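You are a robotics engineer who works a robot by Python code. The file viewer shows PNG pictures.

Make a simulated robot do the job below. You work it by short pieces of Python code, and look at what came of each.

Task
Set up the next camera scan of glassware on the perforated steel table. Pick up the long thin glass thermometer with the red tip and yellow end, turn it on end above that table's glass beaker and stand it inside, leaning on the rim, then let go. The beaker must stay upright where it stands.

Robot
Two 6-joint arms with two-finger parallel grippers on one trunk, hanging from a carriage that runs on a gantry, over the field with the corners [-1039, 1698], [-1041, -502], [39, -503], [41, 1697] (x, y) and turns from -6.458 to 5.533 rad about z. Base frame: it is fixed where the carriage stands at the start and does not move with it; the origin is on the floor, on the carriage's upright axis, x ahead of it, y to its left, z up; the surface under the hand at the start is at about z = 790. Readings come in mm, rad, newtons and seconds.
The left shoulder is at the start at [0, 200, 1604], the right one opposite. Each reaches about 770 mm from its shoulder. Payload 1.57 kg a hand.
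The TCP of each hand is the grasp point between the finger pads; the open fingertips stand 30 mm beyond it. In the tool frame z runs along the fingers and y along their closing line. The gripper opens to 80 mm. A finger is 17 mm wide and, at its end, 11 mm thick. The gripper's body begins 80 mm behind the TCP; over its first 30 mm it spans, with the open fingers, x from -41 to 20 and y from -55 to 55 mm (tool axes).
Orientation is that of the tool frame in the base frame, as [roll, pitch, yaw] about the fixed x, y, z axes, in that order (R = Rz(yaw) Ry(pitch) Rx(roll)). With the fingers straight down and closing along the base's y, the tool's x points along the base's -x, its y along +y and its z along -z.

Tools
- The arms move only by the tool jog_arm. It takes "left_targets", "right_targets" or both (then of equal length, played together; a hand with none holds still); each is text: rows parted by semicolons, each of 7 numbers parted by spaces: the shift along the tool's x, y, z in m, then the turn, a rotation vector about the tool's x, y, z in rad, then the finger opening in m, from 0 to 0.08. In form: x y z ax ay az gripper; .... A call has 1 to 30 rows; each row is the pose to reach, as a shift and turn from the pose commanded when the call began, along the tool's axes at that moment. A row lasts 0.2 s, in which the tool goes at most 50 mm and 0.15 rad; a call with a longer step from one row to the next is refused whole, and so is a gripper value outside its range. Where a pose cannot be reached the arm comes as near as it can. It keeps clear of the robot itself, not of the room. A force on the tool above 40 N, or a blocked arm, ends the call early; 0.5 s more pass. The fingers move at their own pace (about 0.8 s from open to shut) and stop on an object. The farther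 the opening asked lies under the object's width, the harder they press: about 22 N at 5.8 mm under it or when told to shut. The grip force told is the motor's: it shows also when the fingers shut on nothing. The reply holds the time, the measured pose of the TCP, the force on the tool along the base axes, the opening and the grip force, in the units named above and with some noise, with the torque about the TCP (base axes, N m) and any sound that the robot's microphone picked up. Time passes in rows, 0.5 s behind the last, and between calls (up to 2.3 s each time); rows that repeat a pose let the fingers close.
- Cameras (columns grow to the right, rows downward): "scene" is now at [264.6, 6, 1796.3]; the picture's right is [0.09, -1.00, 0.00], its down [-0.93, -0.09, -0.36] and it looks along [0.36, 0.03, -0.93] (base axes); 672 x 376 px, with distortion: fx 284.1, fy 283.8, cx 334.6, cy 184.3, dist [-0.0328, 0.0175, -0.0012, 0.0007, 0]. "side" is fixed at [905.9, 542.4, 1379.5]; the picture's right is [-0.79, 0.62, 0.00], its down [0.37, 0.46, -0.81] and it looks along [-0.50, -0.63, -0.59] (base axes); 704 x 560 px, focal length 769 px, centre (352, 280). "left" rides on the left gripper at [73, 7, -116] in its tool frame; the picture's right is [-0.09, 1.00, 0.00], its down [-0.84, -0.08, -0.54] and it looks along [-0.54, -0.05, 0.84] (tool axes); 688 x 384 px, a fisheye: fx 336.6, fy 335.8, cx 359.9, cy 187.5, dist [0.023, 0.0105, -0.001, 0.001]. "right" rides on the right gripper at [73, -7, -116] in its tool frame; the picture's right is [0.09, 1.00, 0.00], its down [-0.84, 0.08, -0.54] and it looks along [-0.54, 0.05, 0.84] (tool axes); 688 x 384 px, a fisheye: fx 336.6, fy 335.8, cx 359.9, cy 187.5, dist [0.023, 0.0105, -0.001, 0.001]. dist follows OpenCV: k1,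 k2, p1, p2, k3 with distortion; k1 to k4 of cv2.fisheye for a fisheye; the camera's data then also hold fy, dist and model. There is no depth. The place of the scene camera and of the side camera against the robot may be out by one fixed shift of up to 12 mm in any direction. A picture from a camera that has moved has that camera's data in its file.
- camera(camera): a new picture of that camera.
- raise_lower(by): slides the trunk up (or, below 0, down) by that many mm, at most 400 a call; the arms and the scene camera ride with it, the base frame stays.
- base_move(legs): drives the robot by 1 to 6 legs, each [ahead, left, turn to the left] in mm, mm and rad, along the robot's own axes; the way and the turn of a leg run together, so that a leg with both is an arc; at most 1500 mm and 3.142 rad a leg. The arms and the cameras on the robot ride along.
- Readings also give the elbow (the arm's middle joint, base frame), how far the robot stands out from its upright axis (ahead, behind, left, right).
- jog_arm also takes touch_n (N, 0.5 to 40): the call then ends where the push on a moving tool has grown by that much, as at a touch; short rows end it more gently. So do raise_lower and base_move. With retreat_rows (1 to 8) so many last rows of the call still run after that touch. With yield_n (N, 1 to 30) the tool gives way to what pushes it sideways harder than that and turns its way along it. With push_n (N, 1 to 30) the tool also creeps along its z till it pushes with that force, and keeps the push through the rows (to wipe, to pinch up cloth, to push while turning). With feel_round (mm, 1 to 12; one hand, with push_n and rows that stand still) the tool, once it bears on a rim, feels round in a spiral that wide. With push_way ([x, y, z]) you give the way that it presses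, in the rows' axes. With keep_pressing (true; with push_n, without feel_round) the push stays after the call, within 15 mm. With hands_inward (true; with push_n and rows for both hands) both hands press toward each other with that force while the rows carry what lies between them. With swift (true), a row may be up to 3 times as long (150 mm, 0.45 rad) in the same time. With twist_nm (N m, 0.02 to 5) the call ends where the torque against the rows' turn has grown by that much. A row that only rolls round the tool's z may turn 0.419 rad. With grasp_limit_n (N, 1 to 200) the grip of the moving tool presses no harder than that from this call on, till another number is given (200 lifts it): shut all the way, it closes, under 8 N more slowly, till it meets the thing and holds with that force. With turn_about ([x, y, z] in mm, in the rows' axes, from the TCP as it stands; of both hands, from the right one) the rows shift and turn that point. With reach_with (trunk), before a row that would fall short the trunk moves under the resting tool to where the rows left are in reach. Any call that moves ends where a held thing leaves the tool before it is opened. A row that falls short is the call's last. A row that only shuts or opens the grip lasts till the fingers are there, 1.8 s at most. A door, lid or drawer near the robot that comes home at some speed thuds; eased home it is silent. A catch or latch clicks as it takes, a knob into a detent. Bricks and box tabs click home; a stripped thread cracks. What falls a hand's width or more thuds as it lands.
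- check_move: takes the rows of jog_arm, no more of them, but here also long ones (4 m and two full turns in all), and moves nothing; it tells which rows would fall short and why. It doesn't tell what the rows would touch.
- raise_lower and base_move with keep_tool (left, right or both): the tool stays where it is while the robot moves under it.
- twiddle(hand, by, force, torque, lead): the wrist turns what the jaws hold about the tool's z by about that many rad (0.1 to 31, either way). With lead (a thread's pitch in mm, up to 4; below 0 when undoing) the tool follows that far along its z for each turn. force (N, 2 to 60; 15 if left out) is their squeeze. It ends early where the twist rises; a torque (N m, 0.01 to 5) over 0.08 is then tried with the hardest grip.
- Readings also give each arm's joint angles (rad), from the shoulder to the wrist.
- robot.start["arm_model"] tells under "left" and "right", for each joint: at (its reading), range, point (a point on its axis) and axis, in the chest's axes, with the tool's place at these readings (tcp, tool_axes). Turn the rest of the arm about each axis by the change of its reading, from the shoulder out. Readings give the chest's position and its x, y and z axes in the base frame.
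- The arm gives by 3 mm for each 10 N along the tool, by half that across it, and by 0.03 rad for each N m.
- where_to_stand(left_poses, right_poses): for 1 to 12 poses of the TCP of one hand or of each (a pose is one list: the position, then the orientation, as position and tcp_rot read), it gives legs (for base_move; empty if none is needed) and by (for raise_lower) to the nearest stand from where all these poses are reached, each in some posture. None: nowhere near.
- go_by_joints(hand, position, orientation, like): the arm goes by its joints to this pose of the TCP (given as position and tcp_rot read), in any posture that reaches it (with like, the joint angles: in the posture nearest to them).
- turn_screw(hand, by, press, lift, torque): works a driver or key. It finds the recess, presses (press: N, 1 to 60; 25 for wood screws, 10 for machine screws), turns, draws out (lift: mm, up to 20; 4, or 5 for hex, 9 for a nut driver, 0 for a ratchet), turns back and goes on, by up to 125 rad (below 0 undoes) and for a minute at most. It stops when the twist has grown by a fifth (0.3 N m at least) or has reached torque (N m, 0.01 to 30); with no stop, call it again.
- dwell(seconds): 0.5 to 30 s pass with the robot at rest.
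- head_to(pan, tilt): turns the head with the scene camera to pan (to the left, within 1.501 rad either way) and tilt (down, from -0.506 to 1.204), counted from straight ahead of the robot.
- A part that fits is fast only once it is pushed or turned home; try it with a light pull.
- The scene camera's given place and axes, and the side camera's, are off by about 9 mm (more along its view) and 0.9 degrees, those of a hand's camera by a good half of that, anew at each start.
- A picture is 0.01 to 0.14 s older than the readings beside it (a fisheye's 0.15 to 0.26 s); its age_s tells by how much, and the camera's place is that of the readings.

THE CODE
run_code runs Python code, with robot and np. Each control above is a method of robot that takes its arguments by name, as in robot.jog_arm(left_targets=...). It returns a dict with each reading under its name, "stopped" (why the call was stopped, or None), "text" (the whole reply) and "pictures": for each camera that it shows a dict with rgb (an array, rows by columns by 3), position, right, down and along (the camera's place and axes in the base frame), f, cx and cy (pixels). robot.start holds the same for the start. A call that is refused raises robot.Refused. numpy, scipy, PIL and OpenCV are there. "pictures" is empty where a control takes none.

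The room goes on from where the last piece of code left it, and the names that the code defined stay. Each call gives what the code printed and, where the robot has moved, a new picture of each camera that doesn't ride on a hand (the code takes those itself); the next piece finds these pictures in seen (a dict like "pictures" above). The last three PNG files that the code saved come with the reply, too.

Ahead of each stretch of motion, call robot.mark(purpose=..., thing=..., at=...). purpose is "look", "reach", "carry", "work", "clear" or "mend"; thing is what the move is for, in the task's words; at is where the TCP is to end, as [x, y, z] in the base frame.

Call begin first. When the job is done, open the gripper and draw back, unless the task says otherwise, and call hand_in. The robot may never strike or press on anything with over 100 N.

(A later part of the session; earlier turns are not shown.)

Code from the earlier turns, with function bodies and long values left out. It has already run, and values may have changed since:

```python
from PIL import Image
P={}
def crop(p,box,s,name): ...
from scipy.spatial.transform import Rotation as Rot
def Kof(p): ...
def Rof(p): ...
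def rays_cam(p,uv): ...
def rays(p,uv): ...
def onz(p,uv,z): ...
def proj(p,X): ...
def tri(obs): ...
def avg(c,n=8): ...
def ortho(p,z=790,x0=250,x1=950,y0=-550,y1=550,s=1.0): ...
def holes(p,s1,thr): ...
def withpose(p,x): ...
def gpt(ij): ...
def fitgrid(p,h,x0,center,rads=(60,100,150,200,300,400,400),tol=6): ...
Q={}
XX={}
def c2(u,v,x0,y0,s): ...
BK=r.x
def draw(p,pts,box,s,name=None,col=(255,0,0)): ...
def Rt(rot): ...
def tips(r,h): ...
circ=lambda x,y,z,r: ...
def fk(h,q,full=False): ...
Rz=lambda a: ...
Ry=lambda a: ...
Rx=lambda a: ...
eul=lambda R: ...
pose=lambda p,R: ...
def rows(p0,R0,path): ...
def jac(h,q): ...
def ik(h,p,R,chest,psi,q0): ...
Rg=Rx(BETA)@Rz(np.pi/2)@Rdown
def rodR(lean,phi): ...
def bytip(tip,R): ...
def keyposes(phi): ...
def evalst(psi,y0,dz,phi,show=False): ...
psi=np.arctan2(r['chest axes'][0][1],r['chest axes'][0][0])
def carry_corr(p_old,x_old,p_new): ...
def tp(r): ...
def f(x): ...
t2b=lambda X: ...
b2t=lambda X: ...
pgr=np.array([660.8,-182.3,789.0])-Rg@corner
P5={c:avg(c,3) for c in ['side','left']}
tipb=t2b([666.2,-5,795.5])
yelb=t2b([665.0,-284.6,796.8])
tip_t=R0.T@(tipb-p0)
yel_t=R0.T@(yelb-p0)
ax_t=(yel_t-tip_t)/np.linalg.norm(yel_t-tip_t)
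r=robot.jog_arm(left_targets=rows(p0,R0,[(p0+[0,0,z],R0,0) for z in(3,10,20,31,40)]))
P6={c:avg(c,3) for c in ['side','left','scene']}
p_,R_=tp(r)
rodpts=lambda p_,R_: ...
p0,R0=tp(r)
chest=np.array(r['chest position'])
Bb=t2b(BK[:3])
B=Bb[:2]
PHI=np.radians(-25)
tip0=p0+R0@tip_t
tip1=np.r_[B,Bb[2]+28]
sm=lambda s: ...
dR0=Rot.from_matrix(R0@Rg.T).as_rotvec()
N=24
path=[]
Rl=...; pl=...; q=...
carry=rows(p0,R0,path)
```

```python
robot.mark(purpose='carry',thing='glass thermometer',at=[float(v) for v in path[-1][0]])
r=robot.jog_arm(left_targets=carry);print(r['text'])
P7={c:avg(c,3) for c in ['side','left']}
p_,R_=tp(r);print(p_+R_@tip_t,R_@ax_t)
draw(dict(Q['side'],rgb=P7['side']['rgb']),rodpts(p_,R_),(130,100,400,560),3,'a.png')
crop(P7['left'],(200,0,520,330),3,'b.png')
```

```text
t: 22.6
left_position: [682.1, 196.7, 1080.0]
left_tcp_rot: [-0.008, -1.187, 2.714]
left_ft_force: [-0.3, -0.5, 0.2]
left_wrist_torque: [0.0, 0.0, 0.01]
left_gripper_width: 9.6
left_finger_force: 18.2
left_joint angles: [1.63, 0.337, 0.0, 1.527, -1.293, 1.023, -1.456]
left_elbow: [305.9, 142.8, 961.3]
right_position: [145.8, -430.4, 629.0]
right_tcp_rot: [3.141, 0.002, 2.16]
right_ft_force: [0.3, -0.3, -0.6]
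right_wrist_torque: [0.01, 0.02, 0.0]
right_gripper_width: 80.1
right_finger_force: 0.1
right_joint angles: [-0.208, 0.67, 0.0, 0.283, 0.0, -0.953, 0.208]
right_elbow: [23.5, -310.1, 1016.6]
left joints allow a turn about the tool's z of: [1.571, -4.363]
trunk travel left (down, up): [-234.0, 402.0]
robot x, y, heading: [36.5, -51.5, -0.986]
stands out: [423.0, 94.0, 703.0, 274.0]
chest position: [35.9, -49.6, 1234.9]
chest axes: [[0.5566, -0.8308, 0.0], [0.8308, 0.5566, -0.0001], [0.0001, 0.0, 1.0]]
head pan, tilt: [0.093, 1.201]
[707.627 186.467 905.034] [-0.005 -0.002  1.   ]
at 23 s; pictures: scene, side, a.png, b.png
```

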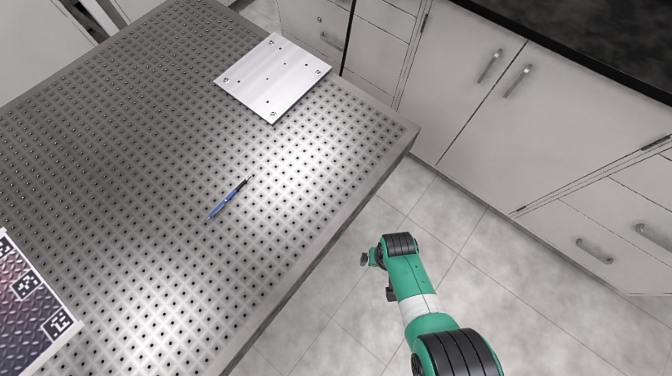

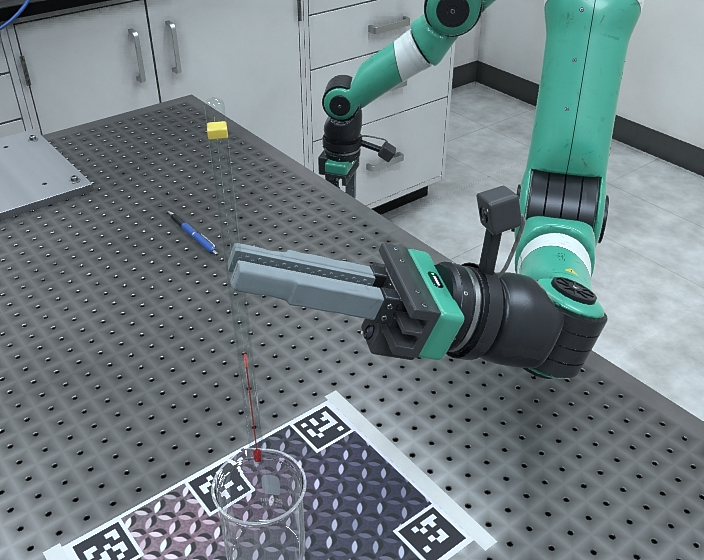

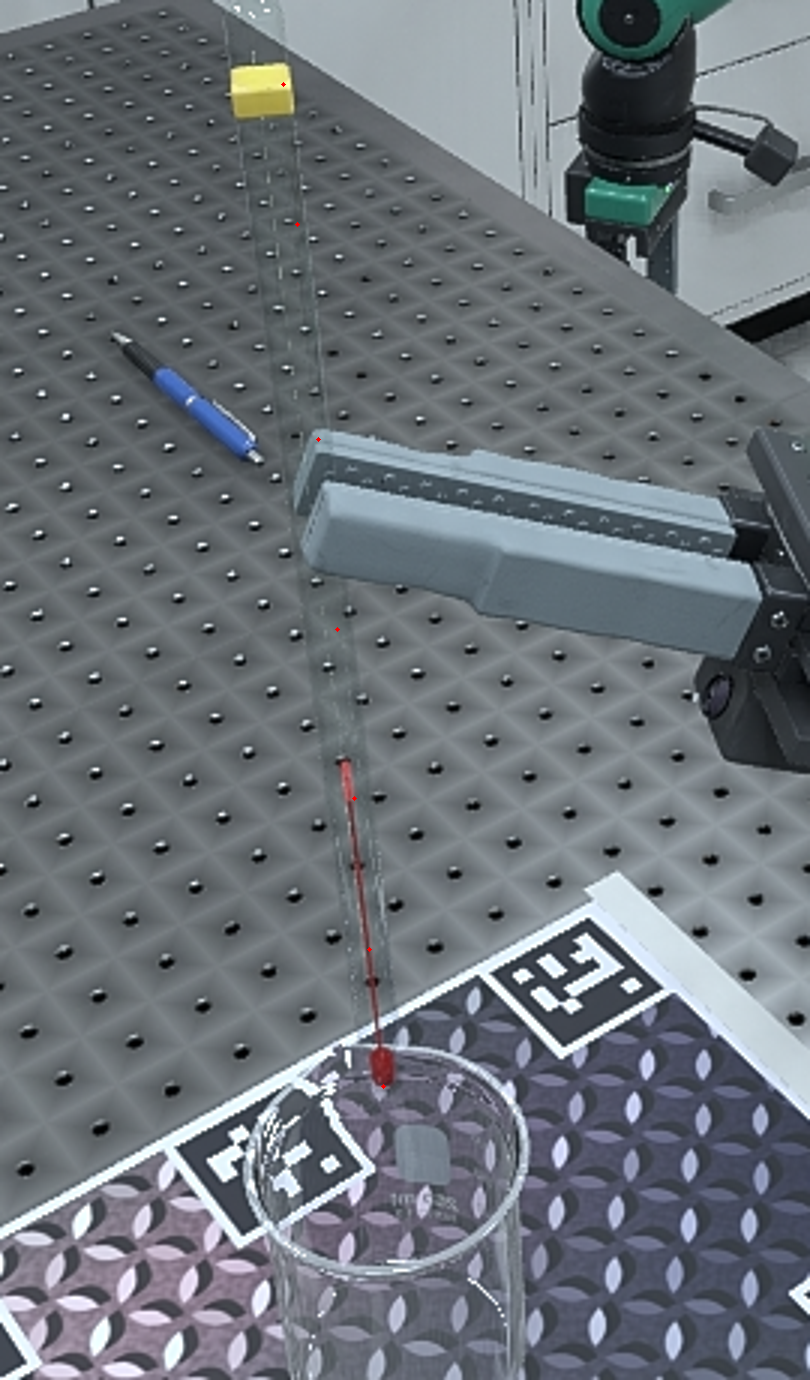

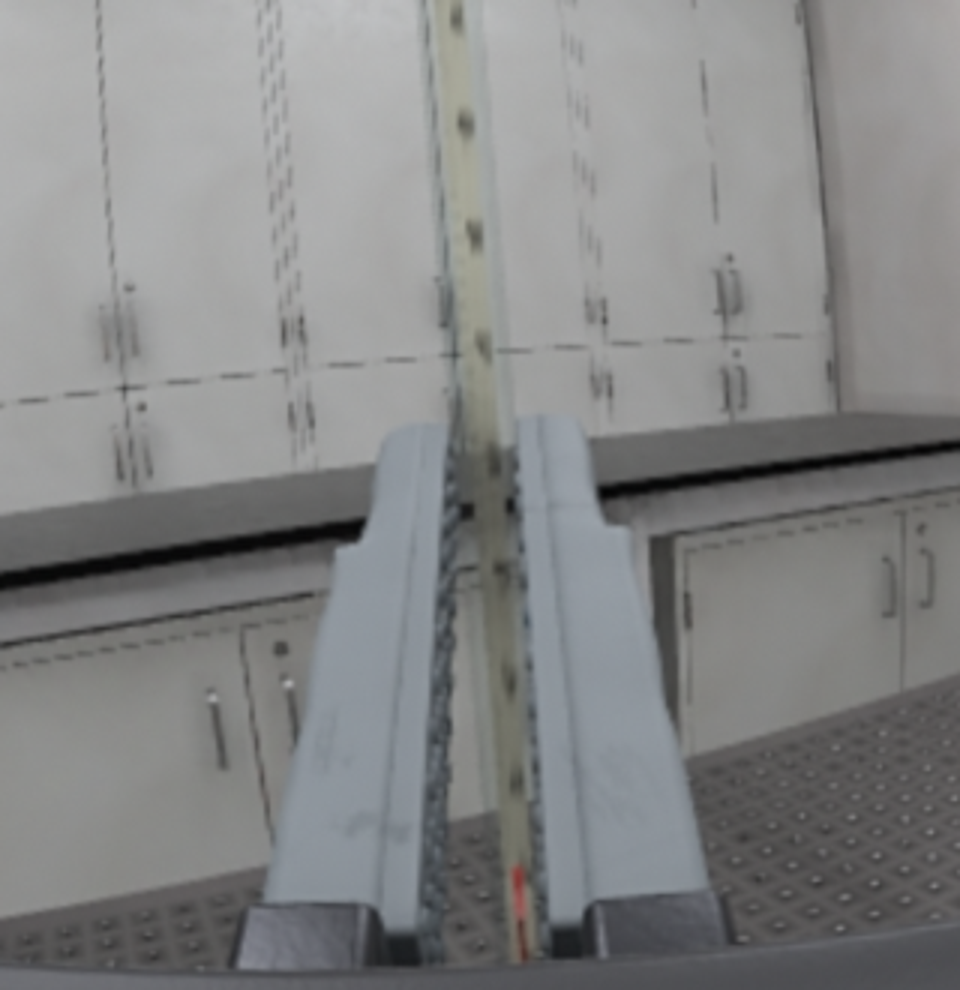

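```python
robot.mark(purpose='look',thing='glass beaker',at=[float(v) for v in p_])
r=robot.head_to(pan=1.4,tilt=0.8);print(r['text'])
P8={c:avg(c,6) for c in ['side','scene']}
qs,x_,_=fitgrid(P8['scene'],holes(P8['scene'],1.1,.05),carry_corr(P['scene'],XX['scene'],P8['scene']),np.array([500,-100]),tol=11,rads=(60,80,120,160,250,350,450,450))
p_,R_=tp(r)
bp=np.vstack([circ(*BK),circ(BK[0],BK[1],791.5,30)])
c=proj(qs,[BK[0],BK[1],980])[0].astype(int);print(c)
box=(int(c[0]-50),int(c[1]-85),int(c[0]+50),int(c[1]+75));print(box)
draw(qs,np.vstack([rodpts(p_,R_),bp]),box,8,'a.png');crop(qs,box,8,'b.png')
crop(P8['side'],(220,420,300,490),12,'c.png')
```

```text
t: 24.5
left_position: [682.5, 195.2, 1080.6]
left_tcp_rot: [-0.01, -1.187, 2.714]
left_ft_force: [-0.3, 0.6, 0.0]
left_wrist_torque: [-0.03, -0.01, 0.0]
left_gripper_width: 9.6
left_finger_force: 17.4
left_joint angles: [1.63, 0.34, 0.0, 1.524, -1.293, 1.023, -1.456]
left_elbow: [304.0, 140.5, 957.3]
right_position: [145.9, -430.4, 629.0]
right_tcp_rot: [3.141, 0.002, 2.16]
right_ft_force: [-0.7, -0.8, -0.2]
right_wrist_torque: [0.0, -0.02, 0.02]
right_gripper_width: 80.1
right_finger_force: 0.0
right_joint angles: [-0.208, 0.67, 0.0, 0.283, 0.0, -0.953, 0.208]
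right_elbow: [23.5, -310.1, 1016.6]
trunk travel left (down, up): [-234.0, 402.0]
robot x, y, heading: [36.5, -51.5, -0.986]
stands out: [423.0, 94.0, 704.0, 274.0]
chest position: [35.9, -49.5, 1234.9]
chest axes: [[0.5566, -0.8308, 0.0], [0.8308, 0.5566, 0.0], [0.0, 0.0, 1.0]]
head pan, tilt: [1.4, 0.801]
491 rms 0.12 [24.666  4.553 -9.786] [ 0.536 -0.954 -0.17 ]
[278 161]
(228, 76, 328, 236)
at 24 s; pictures: scene, side, a.png, b.png, c.png
```

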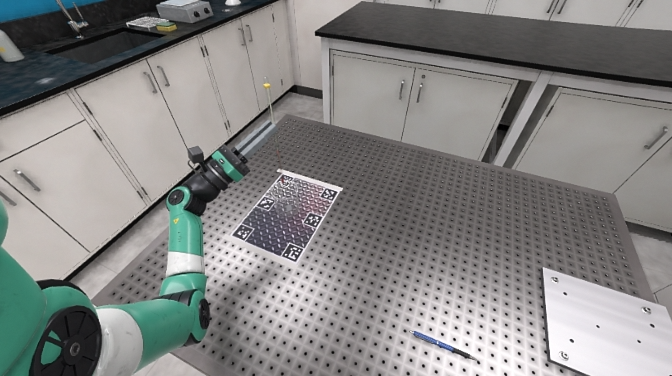

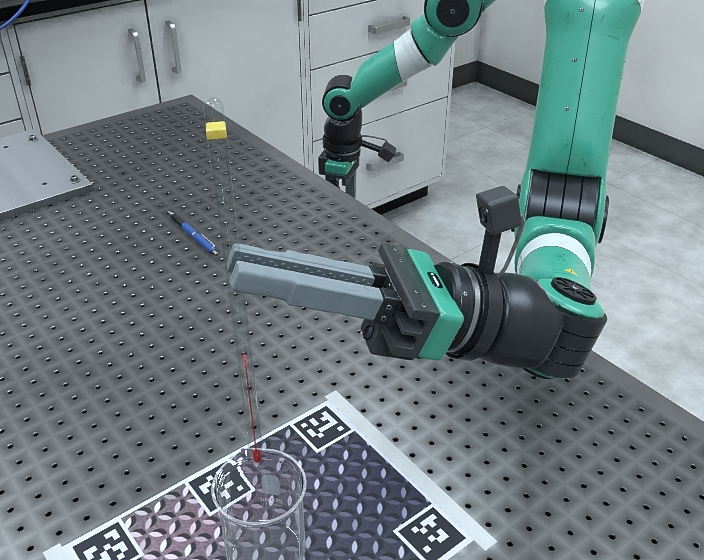

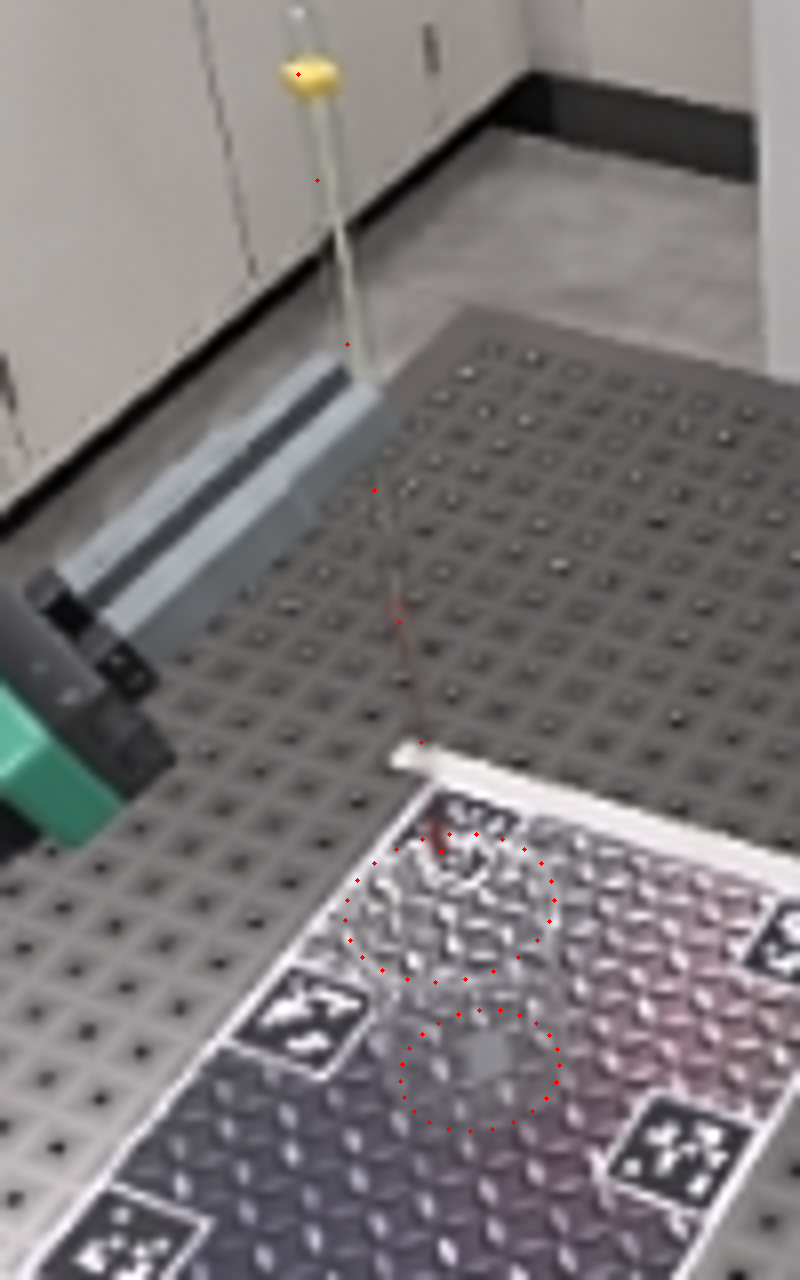

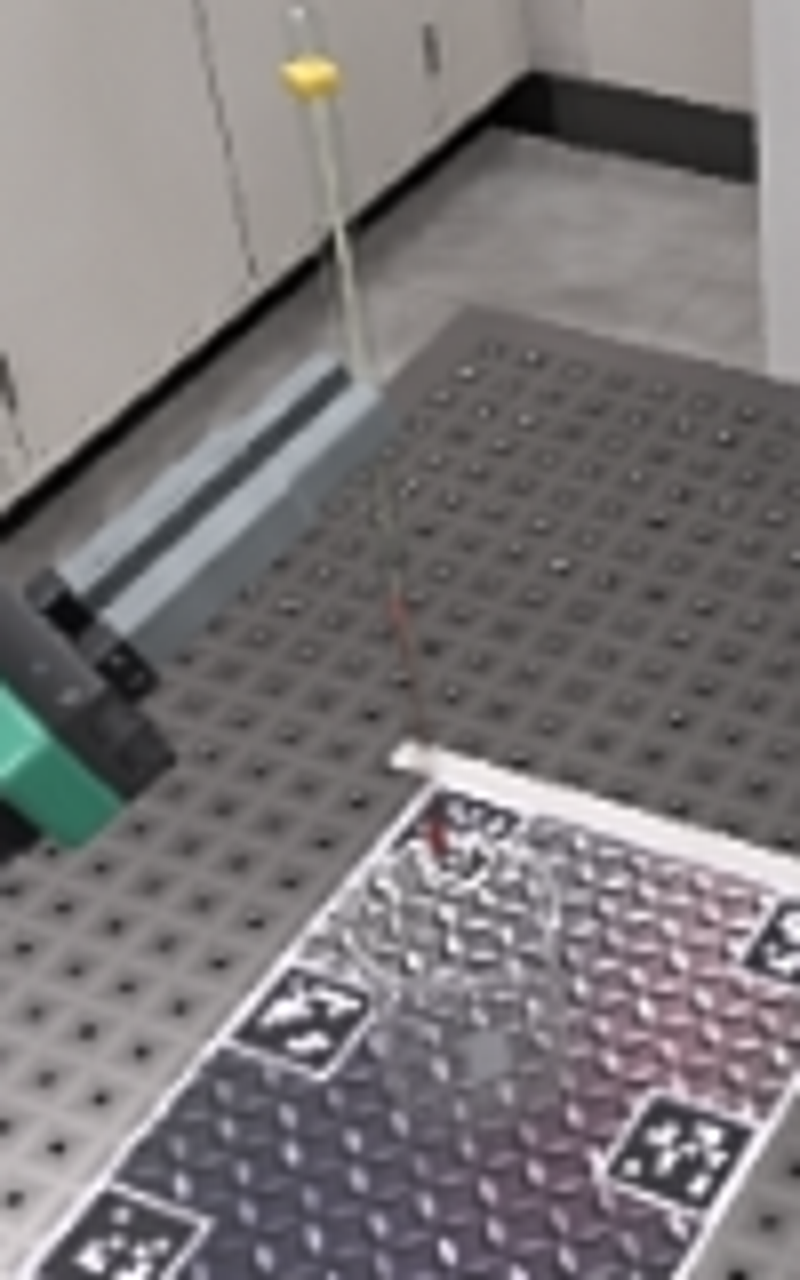

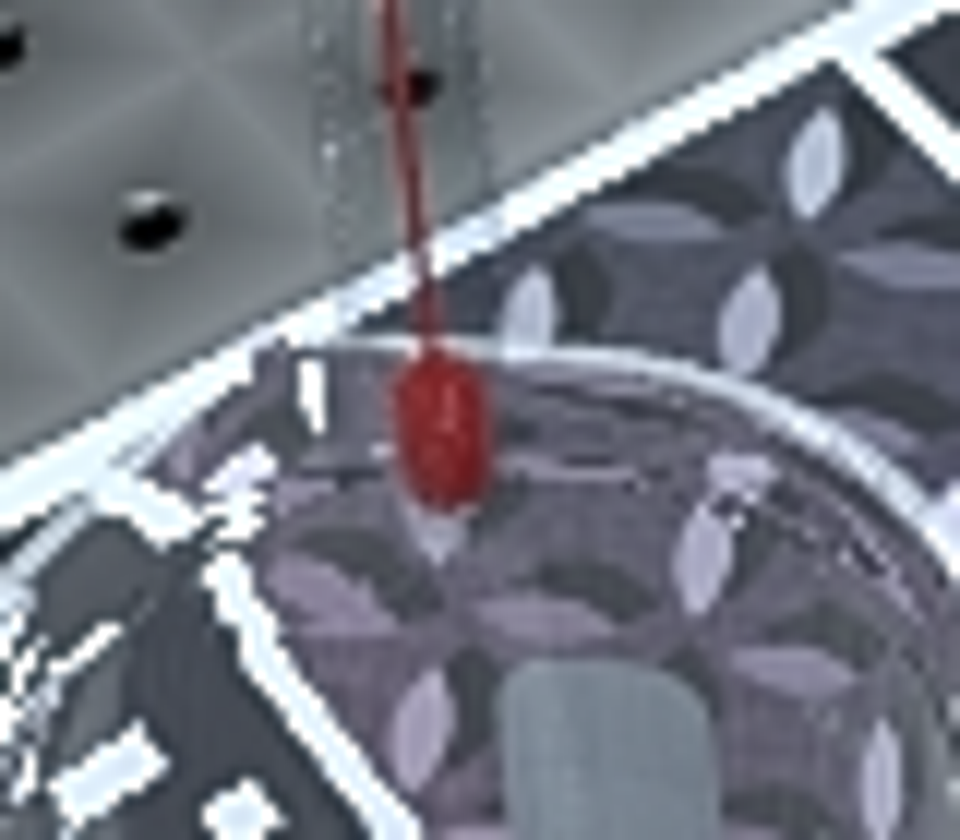

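```python
def blob(p,c,w,kind):
    u0,v0=int(c[0])-w,int(c[1])-w;a=p['rgb'][v0:v0+2*w+1,u0:u0+2*w+1].astype(float)
    s=(np.minimum(a[...,0],a[...,1])-a[...,2]) if kind=='y' else a[...,0]-np.maximum(a[...,1],a[...,2])
    m=s>.5*s.max();v,u=np.nonzero(m);return np.array([u0+u.mean(),v0+v.mean()])
Y=tri([(Q['side'],blob(P8['side'],(216,130),16,'y')),(qs,blob(qs,(267,85),7,'y'))]);print(Y)
Rd=tri([(Q['side'],c2(441,432,220,420,12)),(qs,c2(436,836,228,76,8))]);print(Rd)
ax=(Y[0]-Rd[0]);print(np.linalg.norm(ax));ax/=np.linalg.norm(ax);print(ax)
print('pred',rodpts(p_,R_)[[0,-1]])
# beaker wall radius from the silhouettes
for p,uv in[(Q['side'],c2(944,850,170,420,7)),(Q['side'],c2(378,850,170,420,7)),(Q['side'],c2(936,620,170,420,7)),(Q['side'],c2(395,970,170,420,7)),(Q['left'],c2(348,540,310,160,10)),(Q['left'],c2(765,540,310,160,10))]:
    d=rays(p,uv)[0][:2];d/=np.linalg.norm(d);v=BK[:2]-p['position'][:2];print(d[0]*v[1]-d[1]*v[0])
a=P6['side']['rgb'].astype(float)-P['side']['rgb'].astype(float);b=P8['side']['rgb'].astype(float)-P['side']['rgb'].astype(float)
crop({'rgb':np.clip(128+4*(a-np.median(a)),0,255).astype(np.uint8)},(165,335,215,390),16,'a.png')
crop({'rgb':np.clip(128+4*(b-np.median(b)),0,255).astype(np.uint8)},(230,420,285,480),16,'b.png')
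_=robot.camera(camera='side')
```

```text
(array([ 712.953,  182.285, 1185.15 ]), [array([-0.1, -0. ]), array([-0.,  0.])])
(array([711.184, 185.26 , 914.37 ]), [array([-0.2, -0. ]), array([-0.1,  0. ])])
270.80206154094446
[ 0.007 -0.011  1.   ]
pred [[ 711.205  184.113  907.907]
 [ 709.573  183.683 1187.137]]
33.6710036990813
-33.732258532892956
34.31188314034392
-34.00064418208311
35.40898242245834
-33.7525178716992
at 24 s; pictures: a.png, b.png
```

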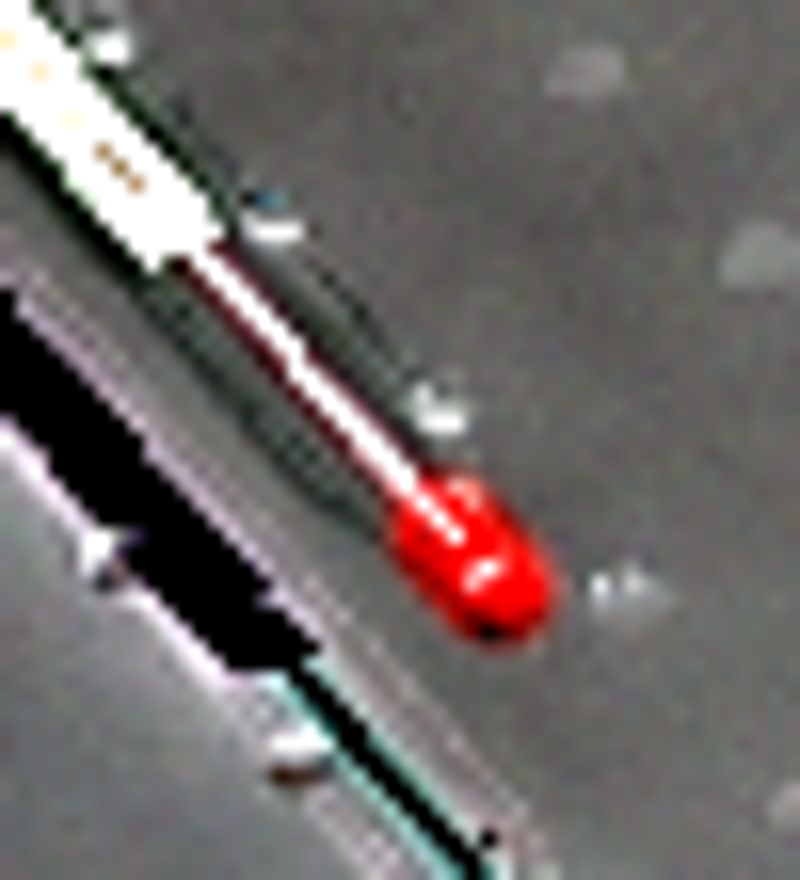

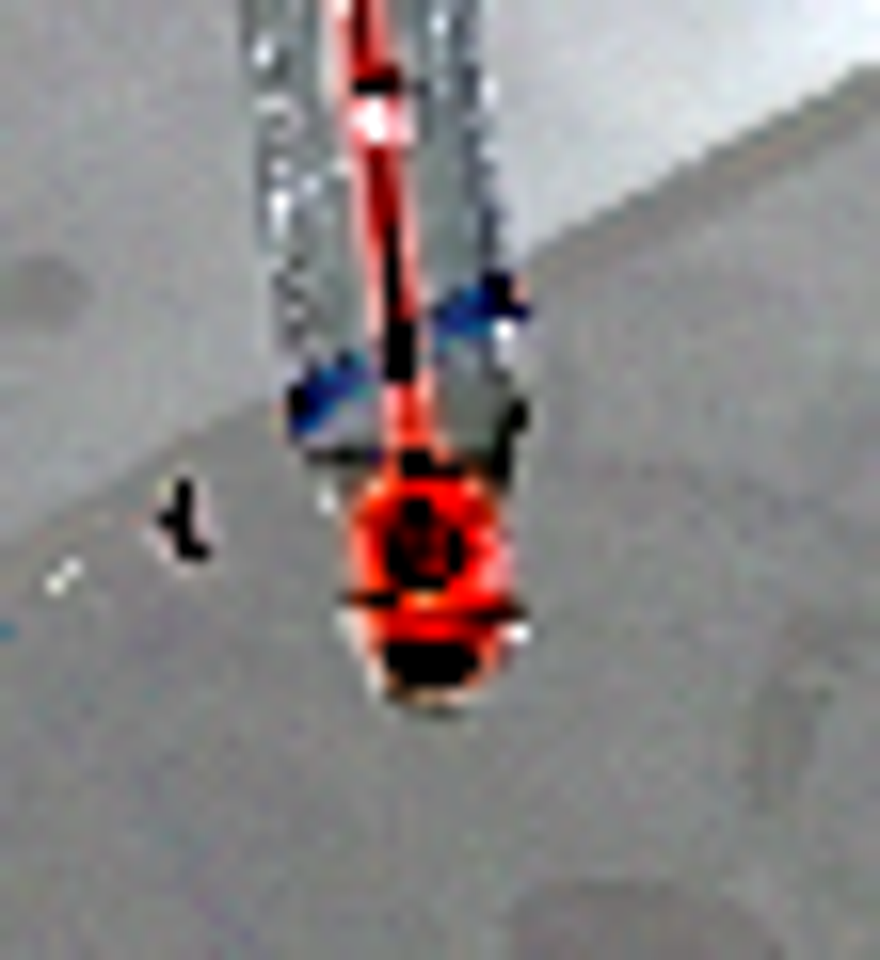

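```python
p0,R0=tp(r)
tip_t=R0.T@(t2b(Rd[0]-7.5*ax)-p0);ax_t=R0.T@(t2b(Y[0])-t2b(Rd[0]));ax_t/=np.linalg.norm(ax_t)
rodpts=lambda p_,R_:b2t(np.array([p_+R_@(tip_t+ax_t*s) for s in(0,7.5,50,100,150,200,250,278.3)]))
dv=np.array([np.cos(PHI),np.sin(PHI),0]);nv=np.cross([0,0,1],dv)
def align(a,b):
    c=np.cross(a,b);n=np.linalg.norm(c)
    return Rot.from_rotvec(c/n*np.arctan2(n,a@b)).as_matrix() if n>1e-9 else np.eye(3)
tip0=b2t(p0+R0@tip_t);a0=R0@ax_t
LE=np.radians(29);tip1=np.r_[BK[:2],797.5]-24*dv;a1=np.sin(LE)*dv+[0,0,np.cos(LE)]
N=26;path=[];q=np.array(r['left_joint angles'])
for i in range(1,N+1):
    u=i/N;kz=1-(1-sm(u))**1.5;k=sm((u-.12)/.88)
    tip=np.r_[tip0[:2]*(1-k)+tip1[:2]*k,tip0[2]*(1-kz)+tip1[2]*kz]
    a=a0*(1-k)+a1*k;a/=np.linalg.norm(a);R=align(a0,a)@R0;p=bytip(t2b(tip),R);path.append((p,R,0))
    q,e,Pp=ik('left',p,R,chest,psi,q)
    cr=tip+a*(881.5-tip[2])/a[2]-BK[:3];body=p+R@[-41,0,-80]
    print(round((tip-BK[:3])@dv,1),round(tip[2],1),'rim',round(cr@dv,1),p.round(),q.round(2),Pp[4].round(),body.round())
desc=rows(p0,R0,path);print(robot.check_move(left_targets=desc)['text'])
```

```text
-0.6 906.2 rim -0.9 [ 682.  195. 1080.] [ 1.63  0.34  0.    1.52 -1.29  1.02 -1.46] [494. 284. 996.] [ 629.  220. 1012.]
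-0.6 904.1 rim -0.9 [ 682.  195. 1078.] [ 1.63  0.34  0.    1.52 -1.29  1.03 -1.47] [494. 284. 994.] [ 629.  220. 1010.]
-0.6 900.9 rim -0.9 [ 682.  195. 1075.] [ 1.63  0.34  0.    1.5  -1.28  1.03 -1.48] [494. 284. 990.] [ 629.  220. 1007.]
-0.7 896.6 rim -0.9 [ 683.  195. 1070.] [ 1.63  0.33  0.    1.49 -1.27  1.04 -1.5 ] [494. 284. 987.] [ 629.  220. 1003.]
-1.1 891.4 rim -1.3 [ 684.  195. 1065.] [ 1.63  0.33  0.    1.48 -1.27  1.04 -1.51] [494. 284. 983.] [630. 220. 998.]
-1.6 885.5 rim -1.8 [ 685.  194. 1060.] [ 1.63  0.33  0.    1.46 -1.28  1.04 -1.52] [494. 283. 980.] [630. 220. 993.]
-2.4 878.9 rim -2.3 [ 687.  193. 1054.] [ 1.63  0.33  0.    1.45 -1.29  1.04 -1.52] [495. 283. 977.] [631. 219. 988.]
-3.4 872.0 rim -2.7 [ 689.  192. 1047.] [ 1.62  0.33  0.    1.44 -1.31  1.05 -1.52] [496. 283. 975.] [632. 219. 982.]
-4.5 864.8 rim -2.9 [ 692.  191. 1040.] [ 1.62  0.34  0.    1.43 -1.33  1.05 -1.52] [497. 282. 973.] [634. 218. 977.]
-5.7 857.5 rim -2.9 [ 695.  190. 1033.] [ 1.62  0.34  0.    1.42 -1.35  1.05 -1.52] [499. 281. 971.] [635. 218. 972.]
-7.0 850.2 rim -2.4 [ 698.  188. 1026.] [ 1.61  0.34  0.    1.41 -1.38  1.04 -1.51] [501. 281. 970.] [637. 217. 966.]
-8.5 843.0 rim -1.6 [ 702.  187. 1019.] [ 1.61  0.35  0.    1.4  -1.42  1.04 -1.5 ] [503. 280. 970.] [639. 216. 961.]
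-9.9 836.2 rim -0.4 [ 706.  185. 1012.] [ 1.6   0.35  0.    1.39 -1.45  1.04 -1.48] [505. 278. 970.] [641. 215. 956.]
-11.5 829.7 rim 1.3 [ 710.  183. 1005.] [ 1.59  0.36  0.    1.39 -1.49  1.03 -1.46] [508. 277. 970.] [644. 214. 952.]
-13.0 823.7 rim 3.2 [714. 182. 998.] [ 1.59  0.36  0.    1.38 -1.53  1.03 -1.44] [511. 276. 971.] [646. 213. 948.]
-14.5 818.2 rim 5.5 [718. 180. 992.] [ 1.58  0.37  0.    1.37 -1.57  1.03 -1.42] [514. 274. 972.] [649. 212. 944.]
-16.0 813.4 rim 8.0 [721. 178. 986.] [ 1.57  0.38  0.    1.37 -1.61  1.02 -1.4 ] [517. 273. 973.] [651. 211. 941.]
-17.4 809.2 rim 10.5 [725. 177. 981.] [ 1.56  0.38  0.    1.36 -1.65  1.02 -1.38] [521. 271. 975.] [653. 210. 938.]
-18.8 805.7 rim 13.0 [728. 175. 977.] [ 1.55  0.39  0.    1.36 -1.69  1.02 -1.36] [524. 270. 977.] [656. 209. 936.]
-20.0 802.9 rim 15.4 [731. 174. 973.] [ 1.55  0.4   0.    1.36 -1.72  1.02 -1.33] [527. 268. 979.] [658. 208. 934.]
-21.1 800.8 rim 17.6 [734. 173. 969.] [ 1.54  0.41  0.    1.35 -1.75  1.02 -1.31] [530. 267. 981.] [659. 207. 933.]
-22.1 799.3 rim 19.4 [736. 172. 967.] [ 1.53  0.41  0.    1.35 -1.78  1.02 -1.29] [532. 266. 983.] [661. 206. 932.]
-22.9 798.3 rim 20.8 [738. 171. 965.] [ 1.53  0.42  0.    1.35 -1.8   1.02 -1.28] [535. 265. 985.] [662. 206. 931.]
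-23.5 797.7 rim 21.8 [739. 170. 964.] [ 1.53  0.42  0.    1.35 -1.82  1.02 -1.27] [536. 264. 986.] [663. 205. 931.]
-23.9 797.5 rim 22.4 [740. 170. 963.] [ 1.52  0.42  0.    1.35 -1.83  1.02 -1.26] [537. 264. 987.] [664. 205. 931.]
-24.0 797.5 rim 22.6 [740. 170. 963.] [ 1.52  0.42  0.    1.35 -1.83  1.02 -1.25] [537. 264. 988.] [664. 205. 931.]
every row is in reach
at 24 s; pictures: scene, side
```

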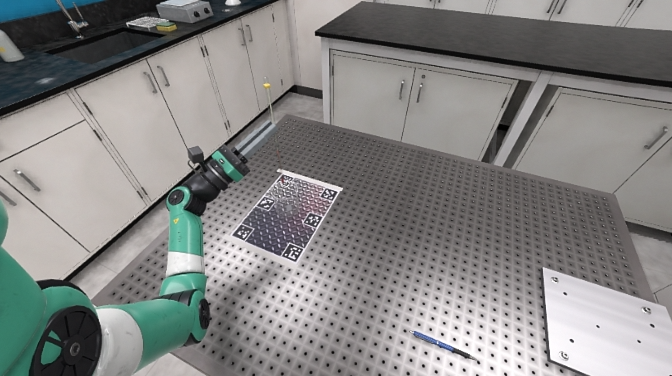

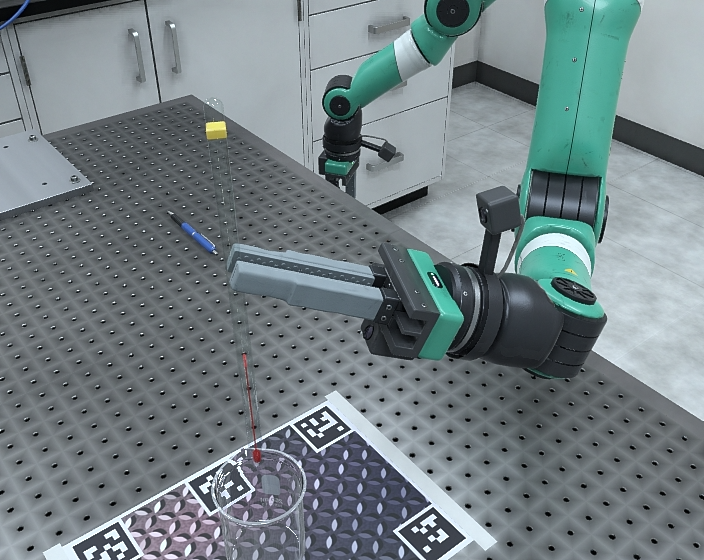

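```python
robot.mark(purpose='carry',thing='glass thermometer',at=[float(v) for v in path[-1][0]])
r=robot.jog_arm(left_targets=desc,touch_n=2.5);print(r['text'])
def look(r,n=6):
    Pk={c:avg(c,n) for c in ['side','scene']};p_,R_=tp(r)
    qs_,_,_=fitgrid(Pk['scene'],holes(Pk['scene'],1.1,.05),x_,np.array([500,-100]),tol=8,rads=(100,200,350,450,450))
    return Pk,dict(Q['side'],rgb=Pk['side']['rgb']),qs_
P9,sd,qs=look(r);p_,R_=tp(r);rp=rodpts(p_,R_);print(rp[[0,-1]])
Y=tri([(sd,blob(sd,proj(sd,rp[-1])[0],18,'y')),(qs,blob(qs,proj(qs,rp[-1])[0],7,'y'))]);print(Y)
draw(sd,rp,(160,400,330,560),6,'a.png')
box=(262,175,322,230)
Image.fromarray(np.hstack([draw(qs,np.vstack([rp,bp]),box,14),draw(qs,rp[-1:],box,14)])).save('b.png')
crop(avg('left',2),(200,0,520,330),3,'c.png')
```

```text
t: 31.1
left_position: [739.4, 170.5, 961.9]
left_tcp_rot: [3.088, -1.462, -0.384]
left_ft_force: [0.4, 0.4, -0.8]
left_wrist_torque: [0.0, 0.01, -0.01]
left_gripper_width: 9.6
left_finger_force: 18.2
left_joint angles: [1.524, 0.422, 0.0, 1.351, -1.829, 1.021, -1.255]
left_elbow: [333.7, 143.0, 972.4]
right_position: [145.9, -430.4, 629.0]
right_tcp_rot: [3.141, 0.002, 2.16]
right_ft_force: [0.4, -1.1, -0.5]
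right_wrist_torque: [-0.03, 0.01, 0.01]
right_gripper_width: 80.1
right_finger_force: 0.0
right_joint angles: [-0.208, 0.67, 0.0, 0.283, 0.0, -0.953, 0.208]
right_elbow: [23.5, -310.1, 1016.6]
left joints allow a turn about the tool's z of: [1.745, -4.189]
trunk travel left (down, up): [-234.0, 402.0]
robot x, y, heading: [36.5, -51.5, -0.986]
stands out: [423.0, 94.0, 737.0, 274.0]
chest position: [35.9, -49.5, 1234.9]
chest axes: [[0.5566, -0.8308, 0.0], [0.8308, 0.5566, 0.0], [0.0, 0.0, 1.0]]
head pan, tilt: [1.4, 0.801]
482 rms 0.14 [24.658  4.554 -9.767] [ 0.538 -0.949 -0.168]
[[ 689.176  195.524  796.466]
 [ 810.894  139.545 1039.983]]
(array([ 811.821,  139.252, 1042.443]), [array([-0.1, -0. ]), array([-0.,  0.])])
at 31 s; pictures: scene, side, a.png, b.png, c.png
```

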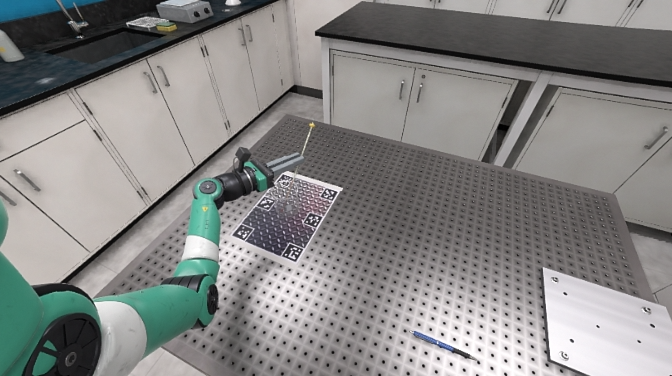

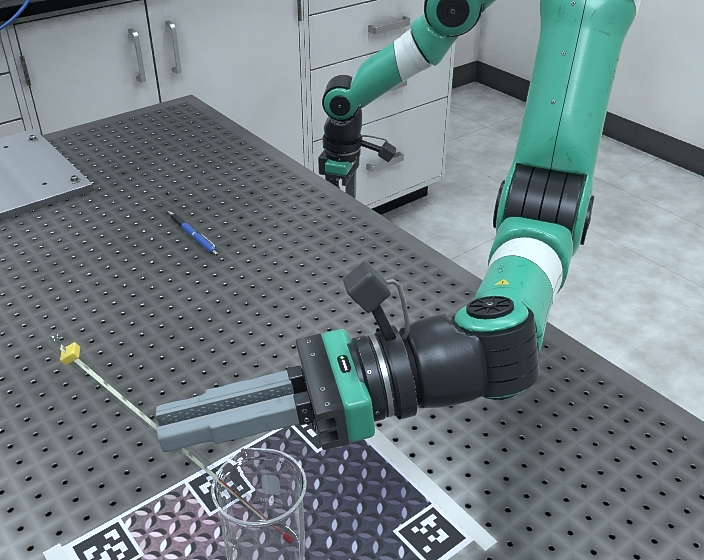

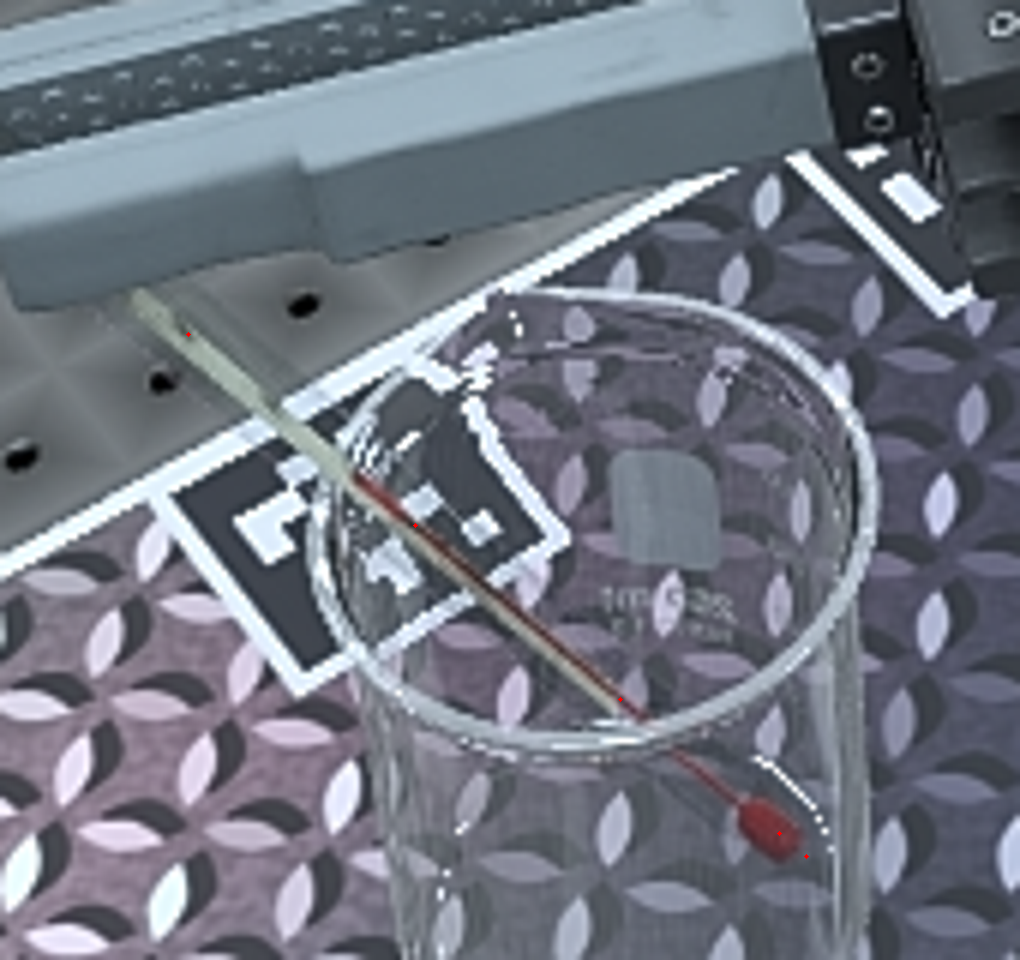

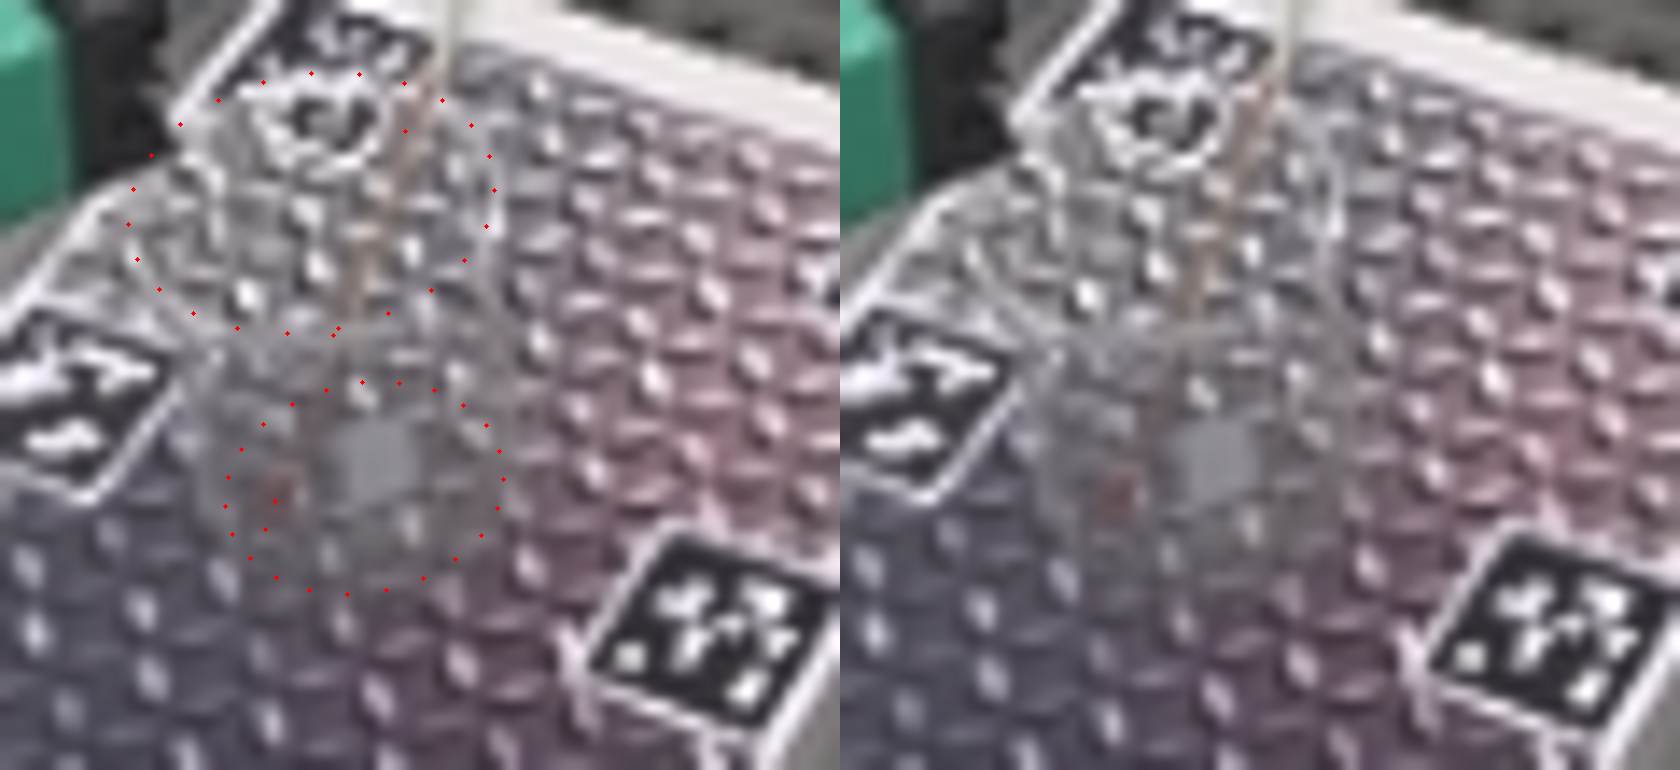

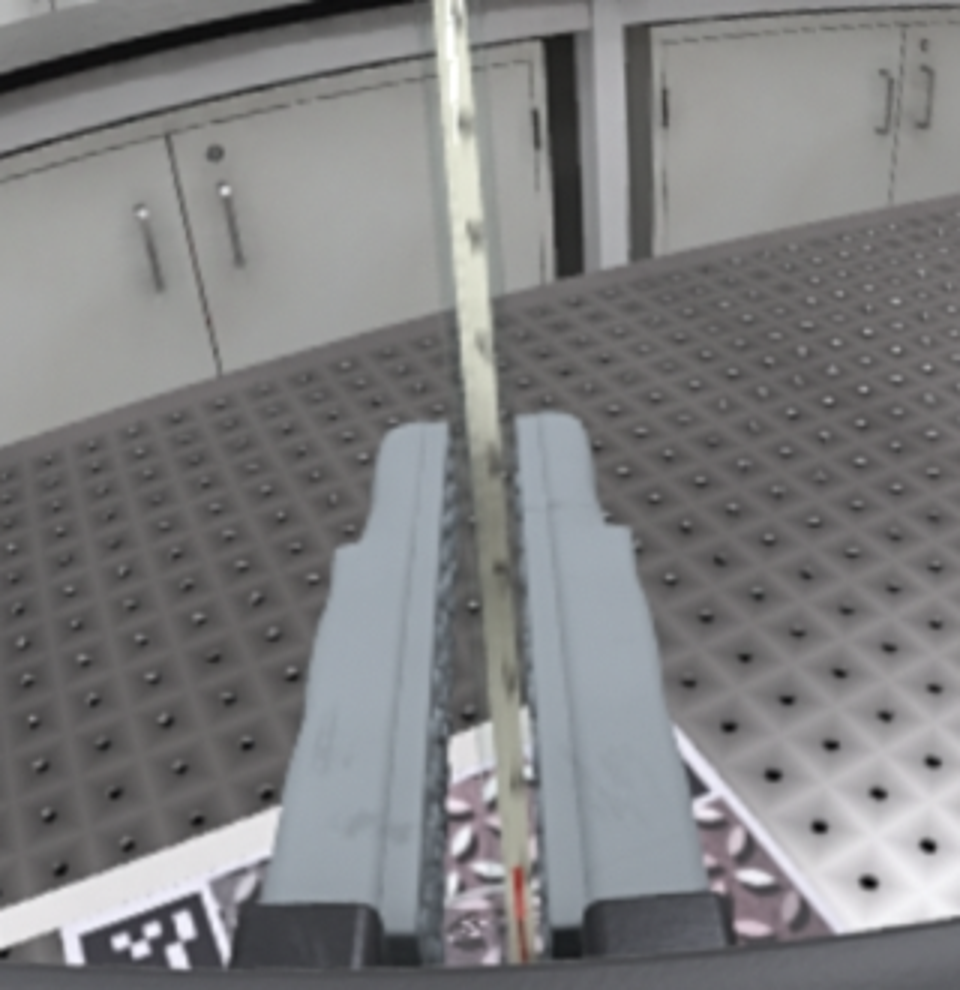

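```python
Rd=tri([(sd,c2(771,829,160,400,6)),(qs,c2(279,494,262,175,14))]);print(Rd)
def report(Rd,Y):
    ax=Y-Rd;L=np.linalg.norm(ax);ax/=L;tip=Rd-7.5*ax;cr=tip+ax*(881-tip[2])/ax[2]-BK[:3]
    print('len',L,'lean',np.degrees(np.arccos(ax[2])),'az',np.degrees(np.arctan2(ax[1],ax[0])),'tip',(tip-BK[:3])@dv,(tip-BK[:3])@nv,tip[2],'rim crossing',cr@dv,cr@nv);return tip,ax
tipm,axm=report(Rd[0],Y[0])
```

```text
(array([693.482, 193.506, 804.361]), [array([0., 0.]), array([ 0., -0.])])
len 271.34954944831844 lean 28.669833389837265 az -24.629548172328974 tip -23.675400721806003 -0.1438585058511058 797.7809432012627 rim crossing 21.827818771262613 0.15035139698495326
at 31 s; pictures: none, as the robot has not moved
```

```python
p0,R0=tp(r);tip_t=R0.T@(t2b(tipm)-p0);a0=t2b(tipm+axm)-t2b(tipm);a0/=np.linalg.norm(a0);ax_t=R0.T@a0
LE=np.radians(30.2);tip1=np.r_[BK[:2],795]-25*dv;a1=np.sin(LE)*dv+[0,0,np.cos(LE)]
path=[]
for k in (.2,.4,.57,.72,.84,.93,1):
    a=a0*(1-k)+a1*k;a/=np.linalg.norm(a);R=align(a0,a)@R0;path.append((bytip(t2b(tipm*(1-k)+tip1*k),R),R,0))
robot.mark(purpose='carry',thing='glass thermometer',at=[float(v) for v in path[-1][0]])
r=robot.jog_arm(left_targets=rows(p0,R0,path),touch_n=1.5);print(r['stopped'],r['text'][:420])
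P10,sd,qs=look(r);p_,R_=tp(r);rp=rodpts(p_,R_);print(rp[[0,-1]])
Y=tri([(sd,blob(sd,proj(sd,rp[-1])[0],18,'y')),(qs,blob(qs,proj(qs,rp[-1])[0],7,'y'))])
Rd=tri([(sd,blob(sd,proj(sd,rp[1])[0],8,'r')),(qs,blob(qs,proj(qs,rp[1])[0],3,'r'))]);print(Y,Rd);report(Rd[0],Y[0])
draw(sd,np.vstack([rp,circ(*BK)]),(160,400,330,560),6,'a.png')
crop(avg('left',2),(200,0,520,330),3,'c.png')
```

```text
stopped in row 7 (left hand): the force on the tool changed by as much as was asked; the commanded pose now lies on the row's line, as far along as the tool got t: 33.1
left_position: [742.3, 167.8, 959.2]
left_tcp_rot: [3.134, -1.441, -0.428]
left_ft_force: [0.3, -0.7, 0.3]
left_wrist_torque: [-0.02, 0.05, 0.01]
left_gripper_width: 9.6
left_finger_force: 17.5
left_joint angles: [1.515, 0.431, 0.0, 1.344, -1.855, 1.021, -1.244]
left_elbow: [337.1, 141.5, 972.4]
right_position: [146.0, -430.4, 629.0]
right_tcp_rot: [3.141, 0.002, 2.16]
right_ft_force: [-0.2, -1.4, 0.3]
right_
482 rms 0.14 [24.525  4.758 -9.838] [ 0.525 -0.961 -0.175]
[[ 690.229  194.424  796.362]
 [ 815.699  135.842 1037.349]]
(array([ 816.473,  136.677, 1037.348]), [array([-0.1, -0. ]), array([-0.,  0.])]) (array([692.895, 193.822, 802.51 ]), [array([0.3, 0. ]), array([ 0.1, -0. ])])
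len 271.45122053481913 lean 30.103713462734834 az -24.816929580266 tip -24.504745756710665 -0.09405754846658773 796.0215983842294 rim crossing 24.76261782432812 0.06336116021157076
at 33 s; pictures: scene, side, a.png, c.png
```

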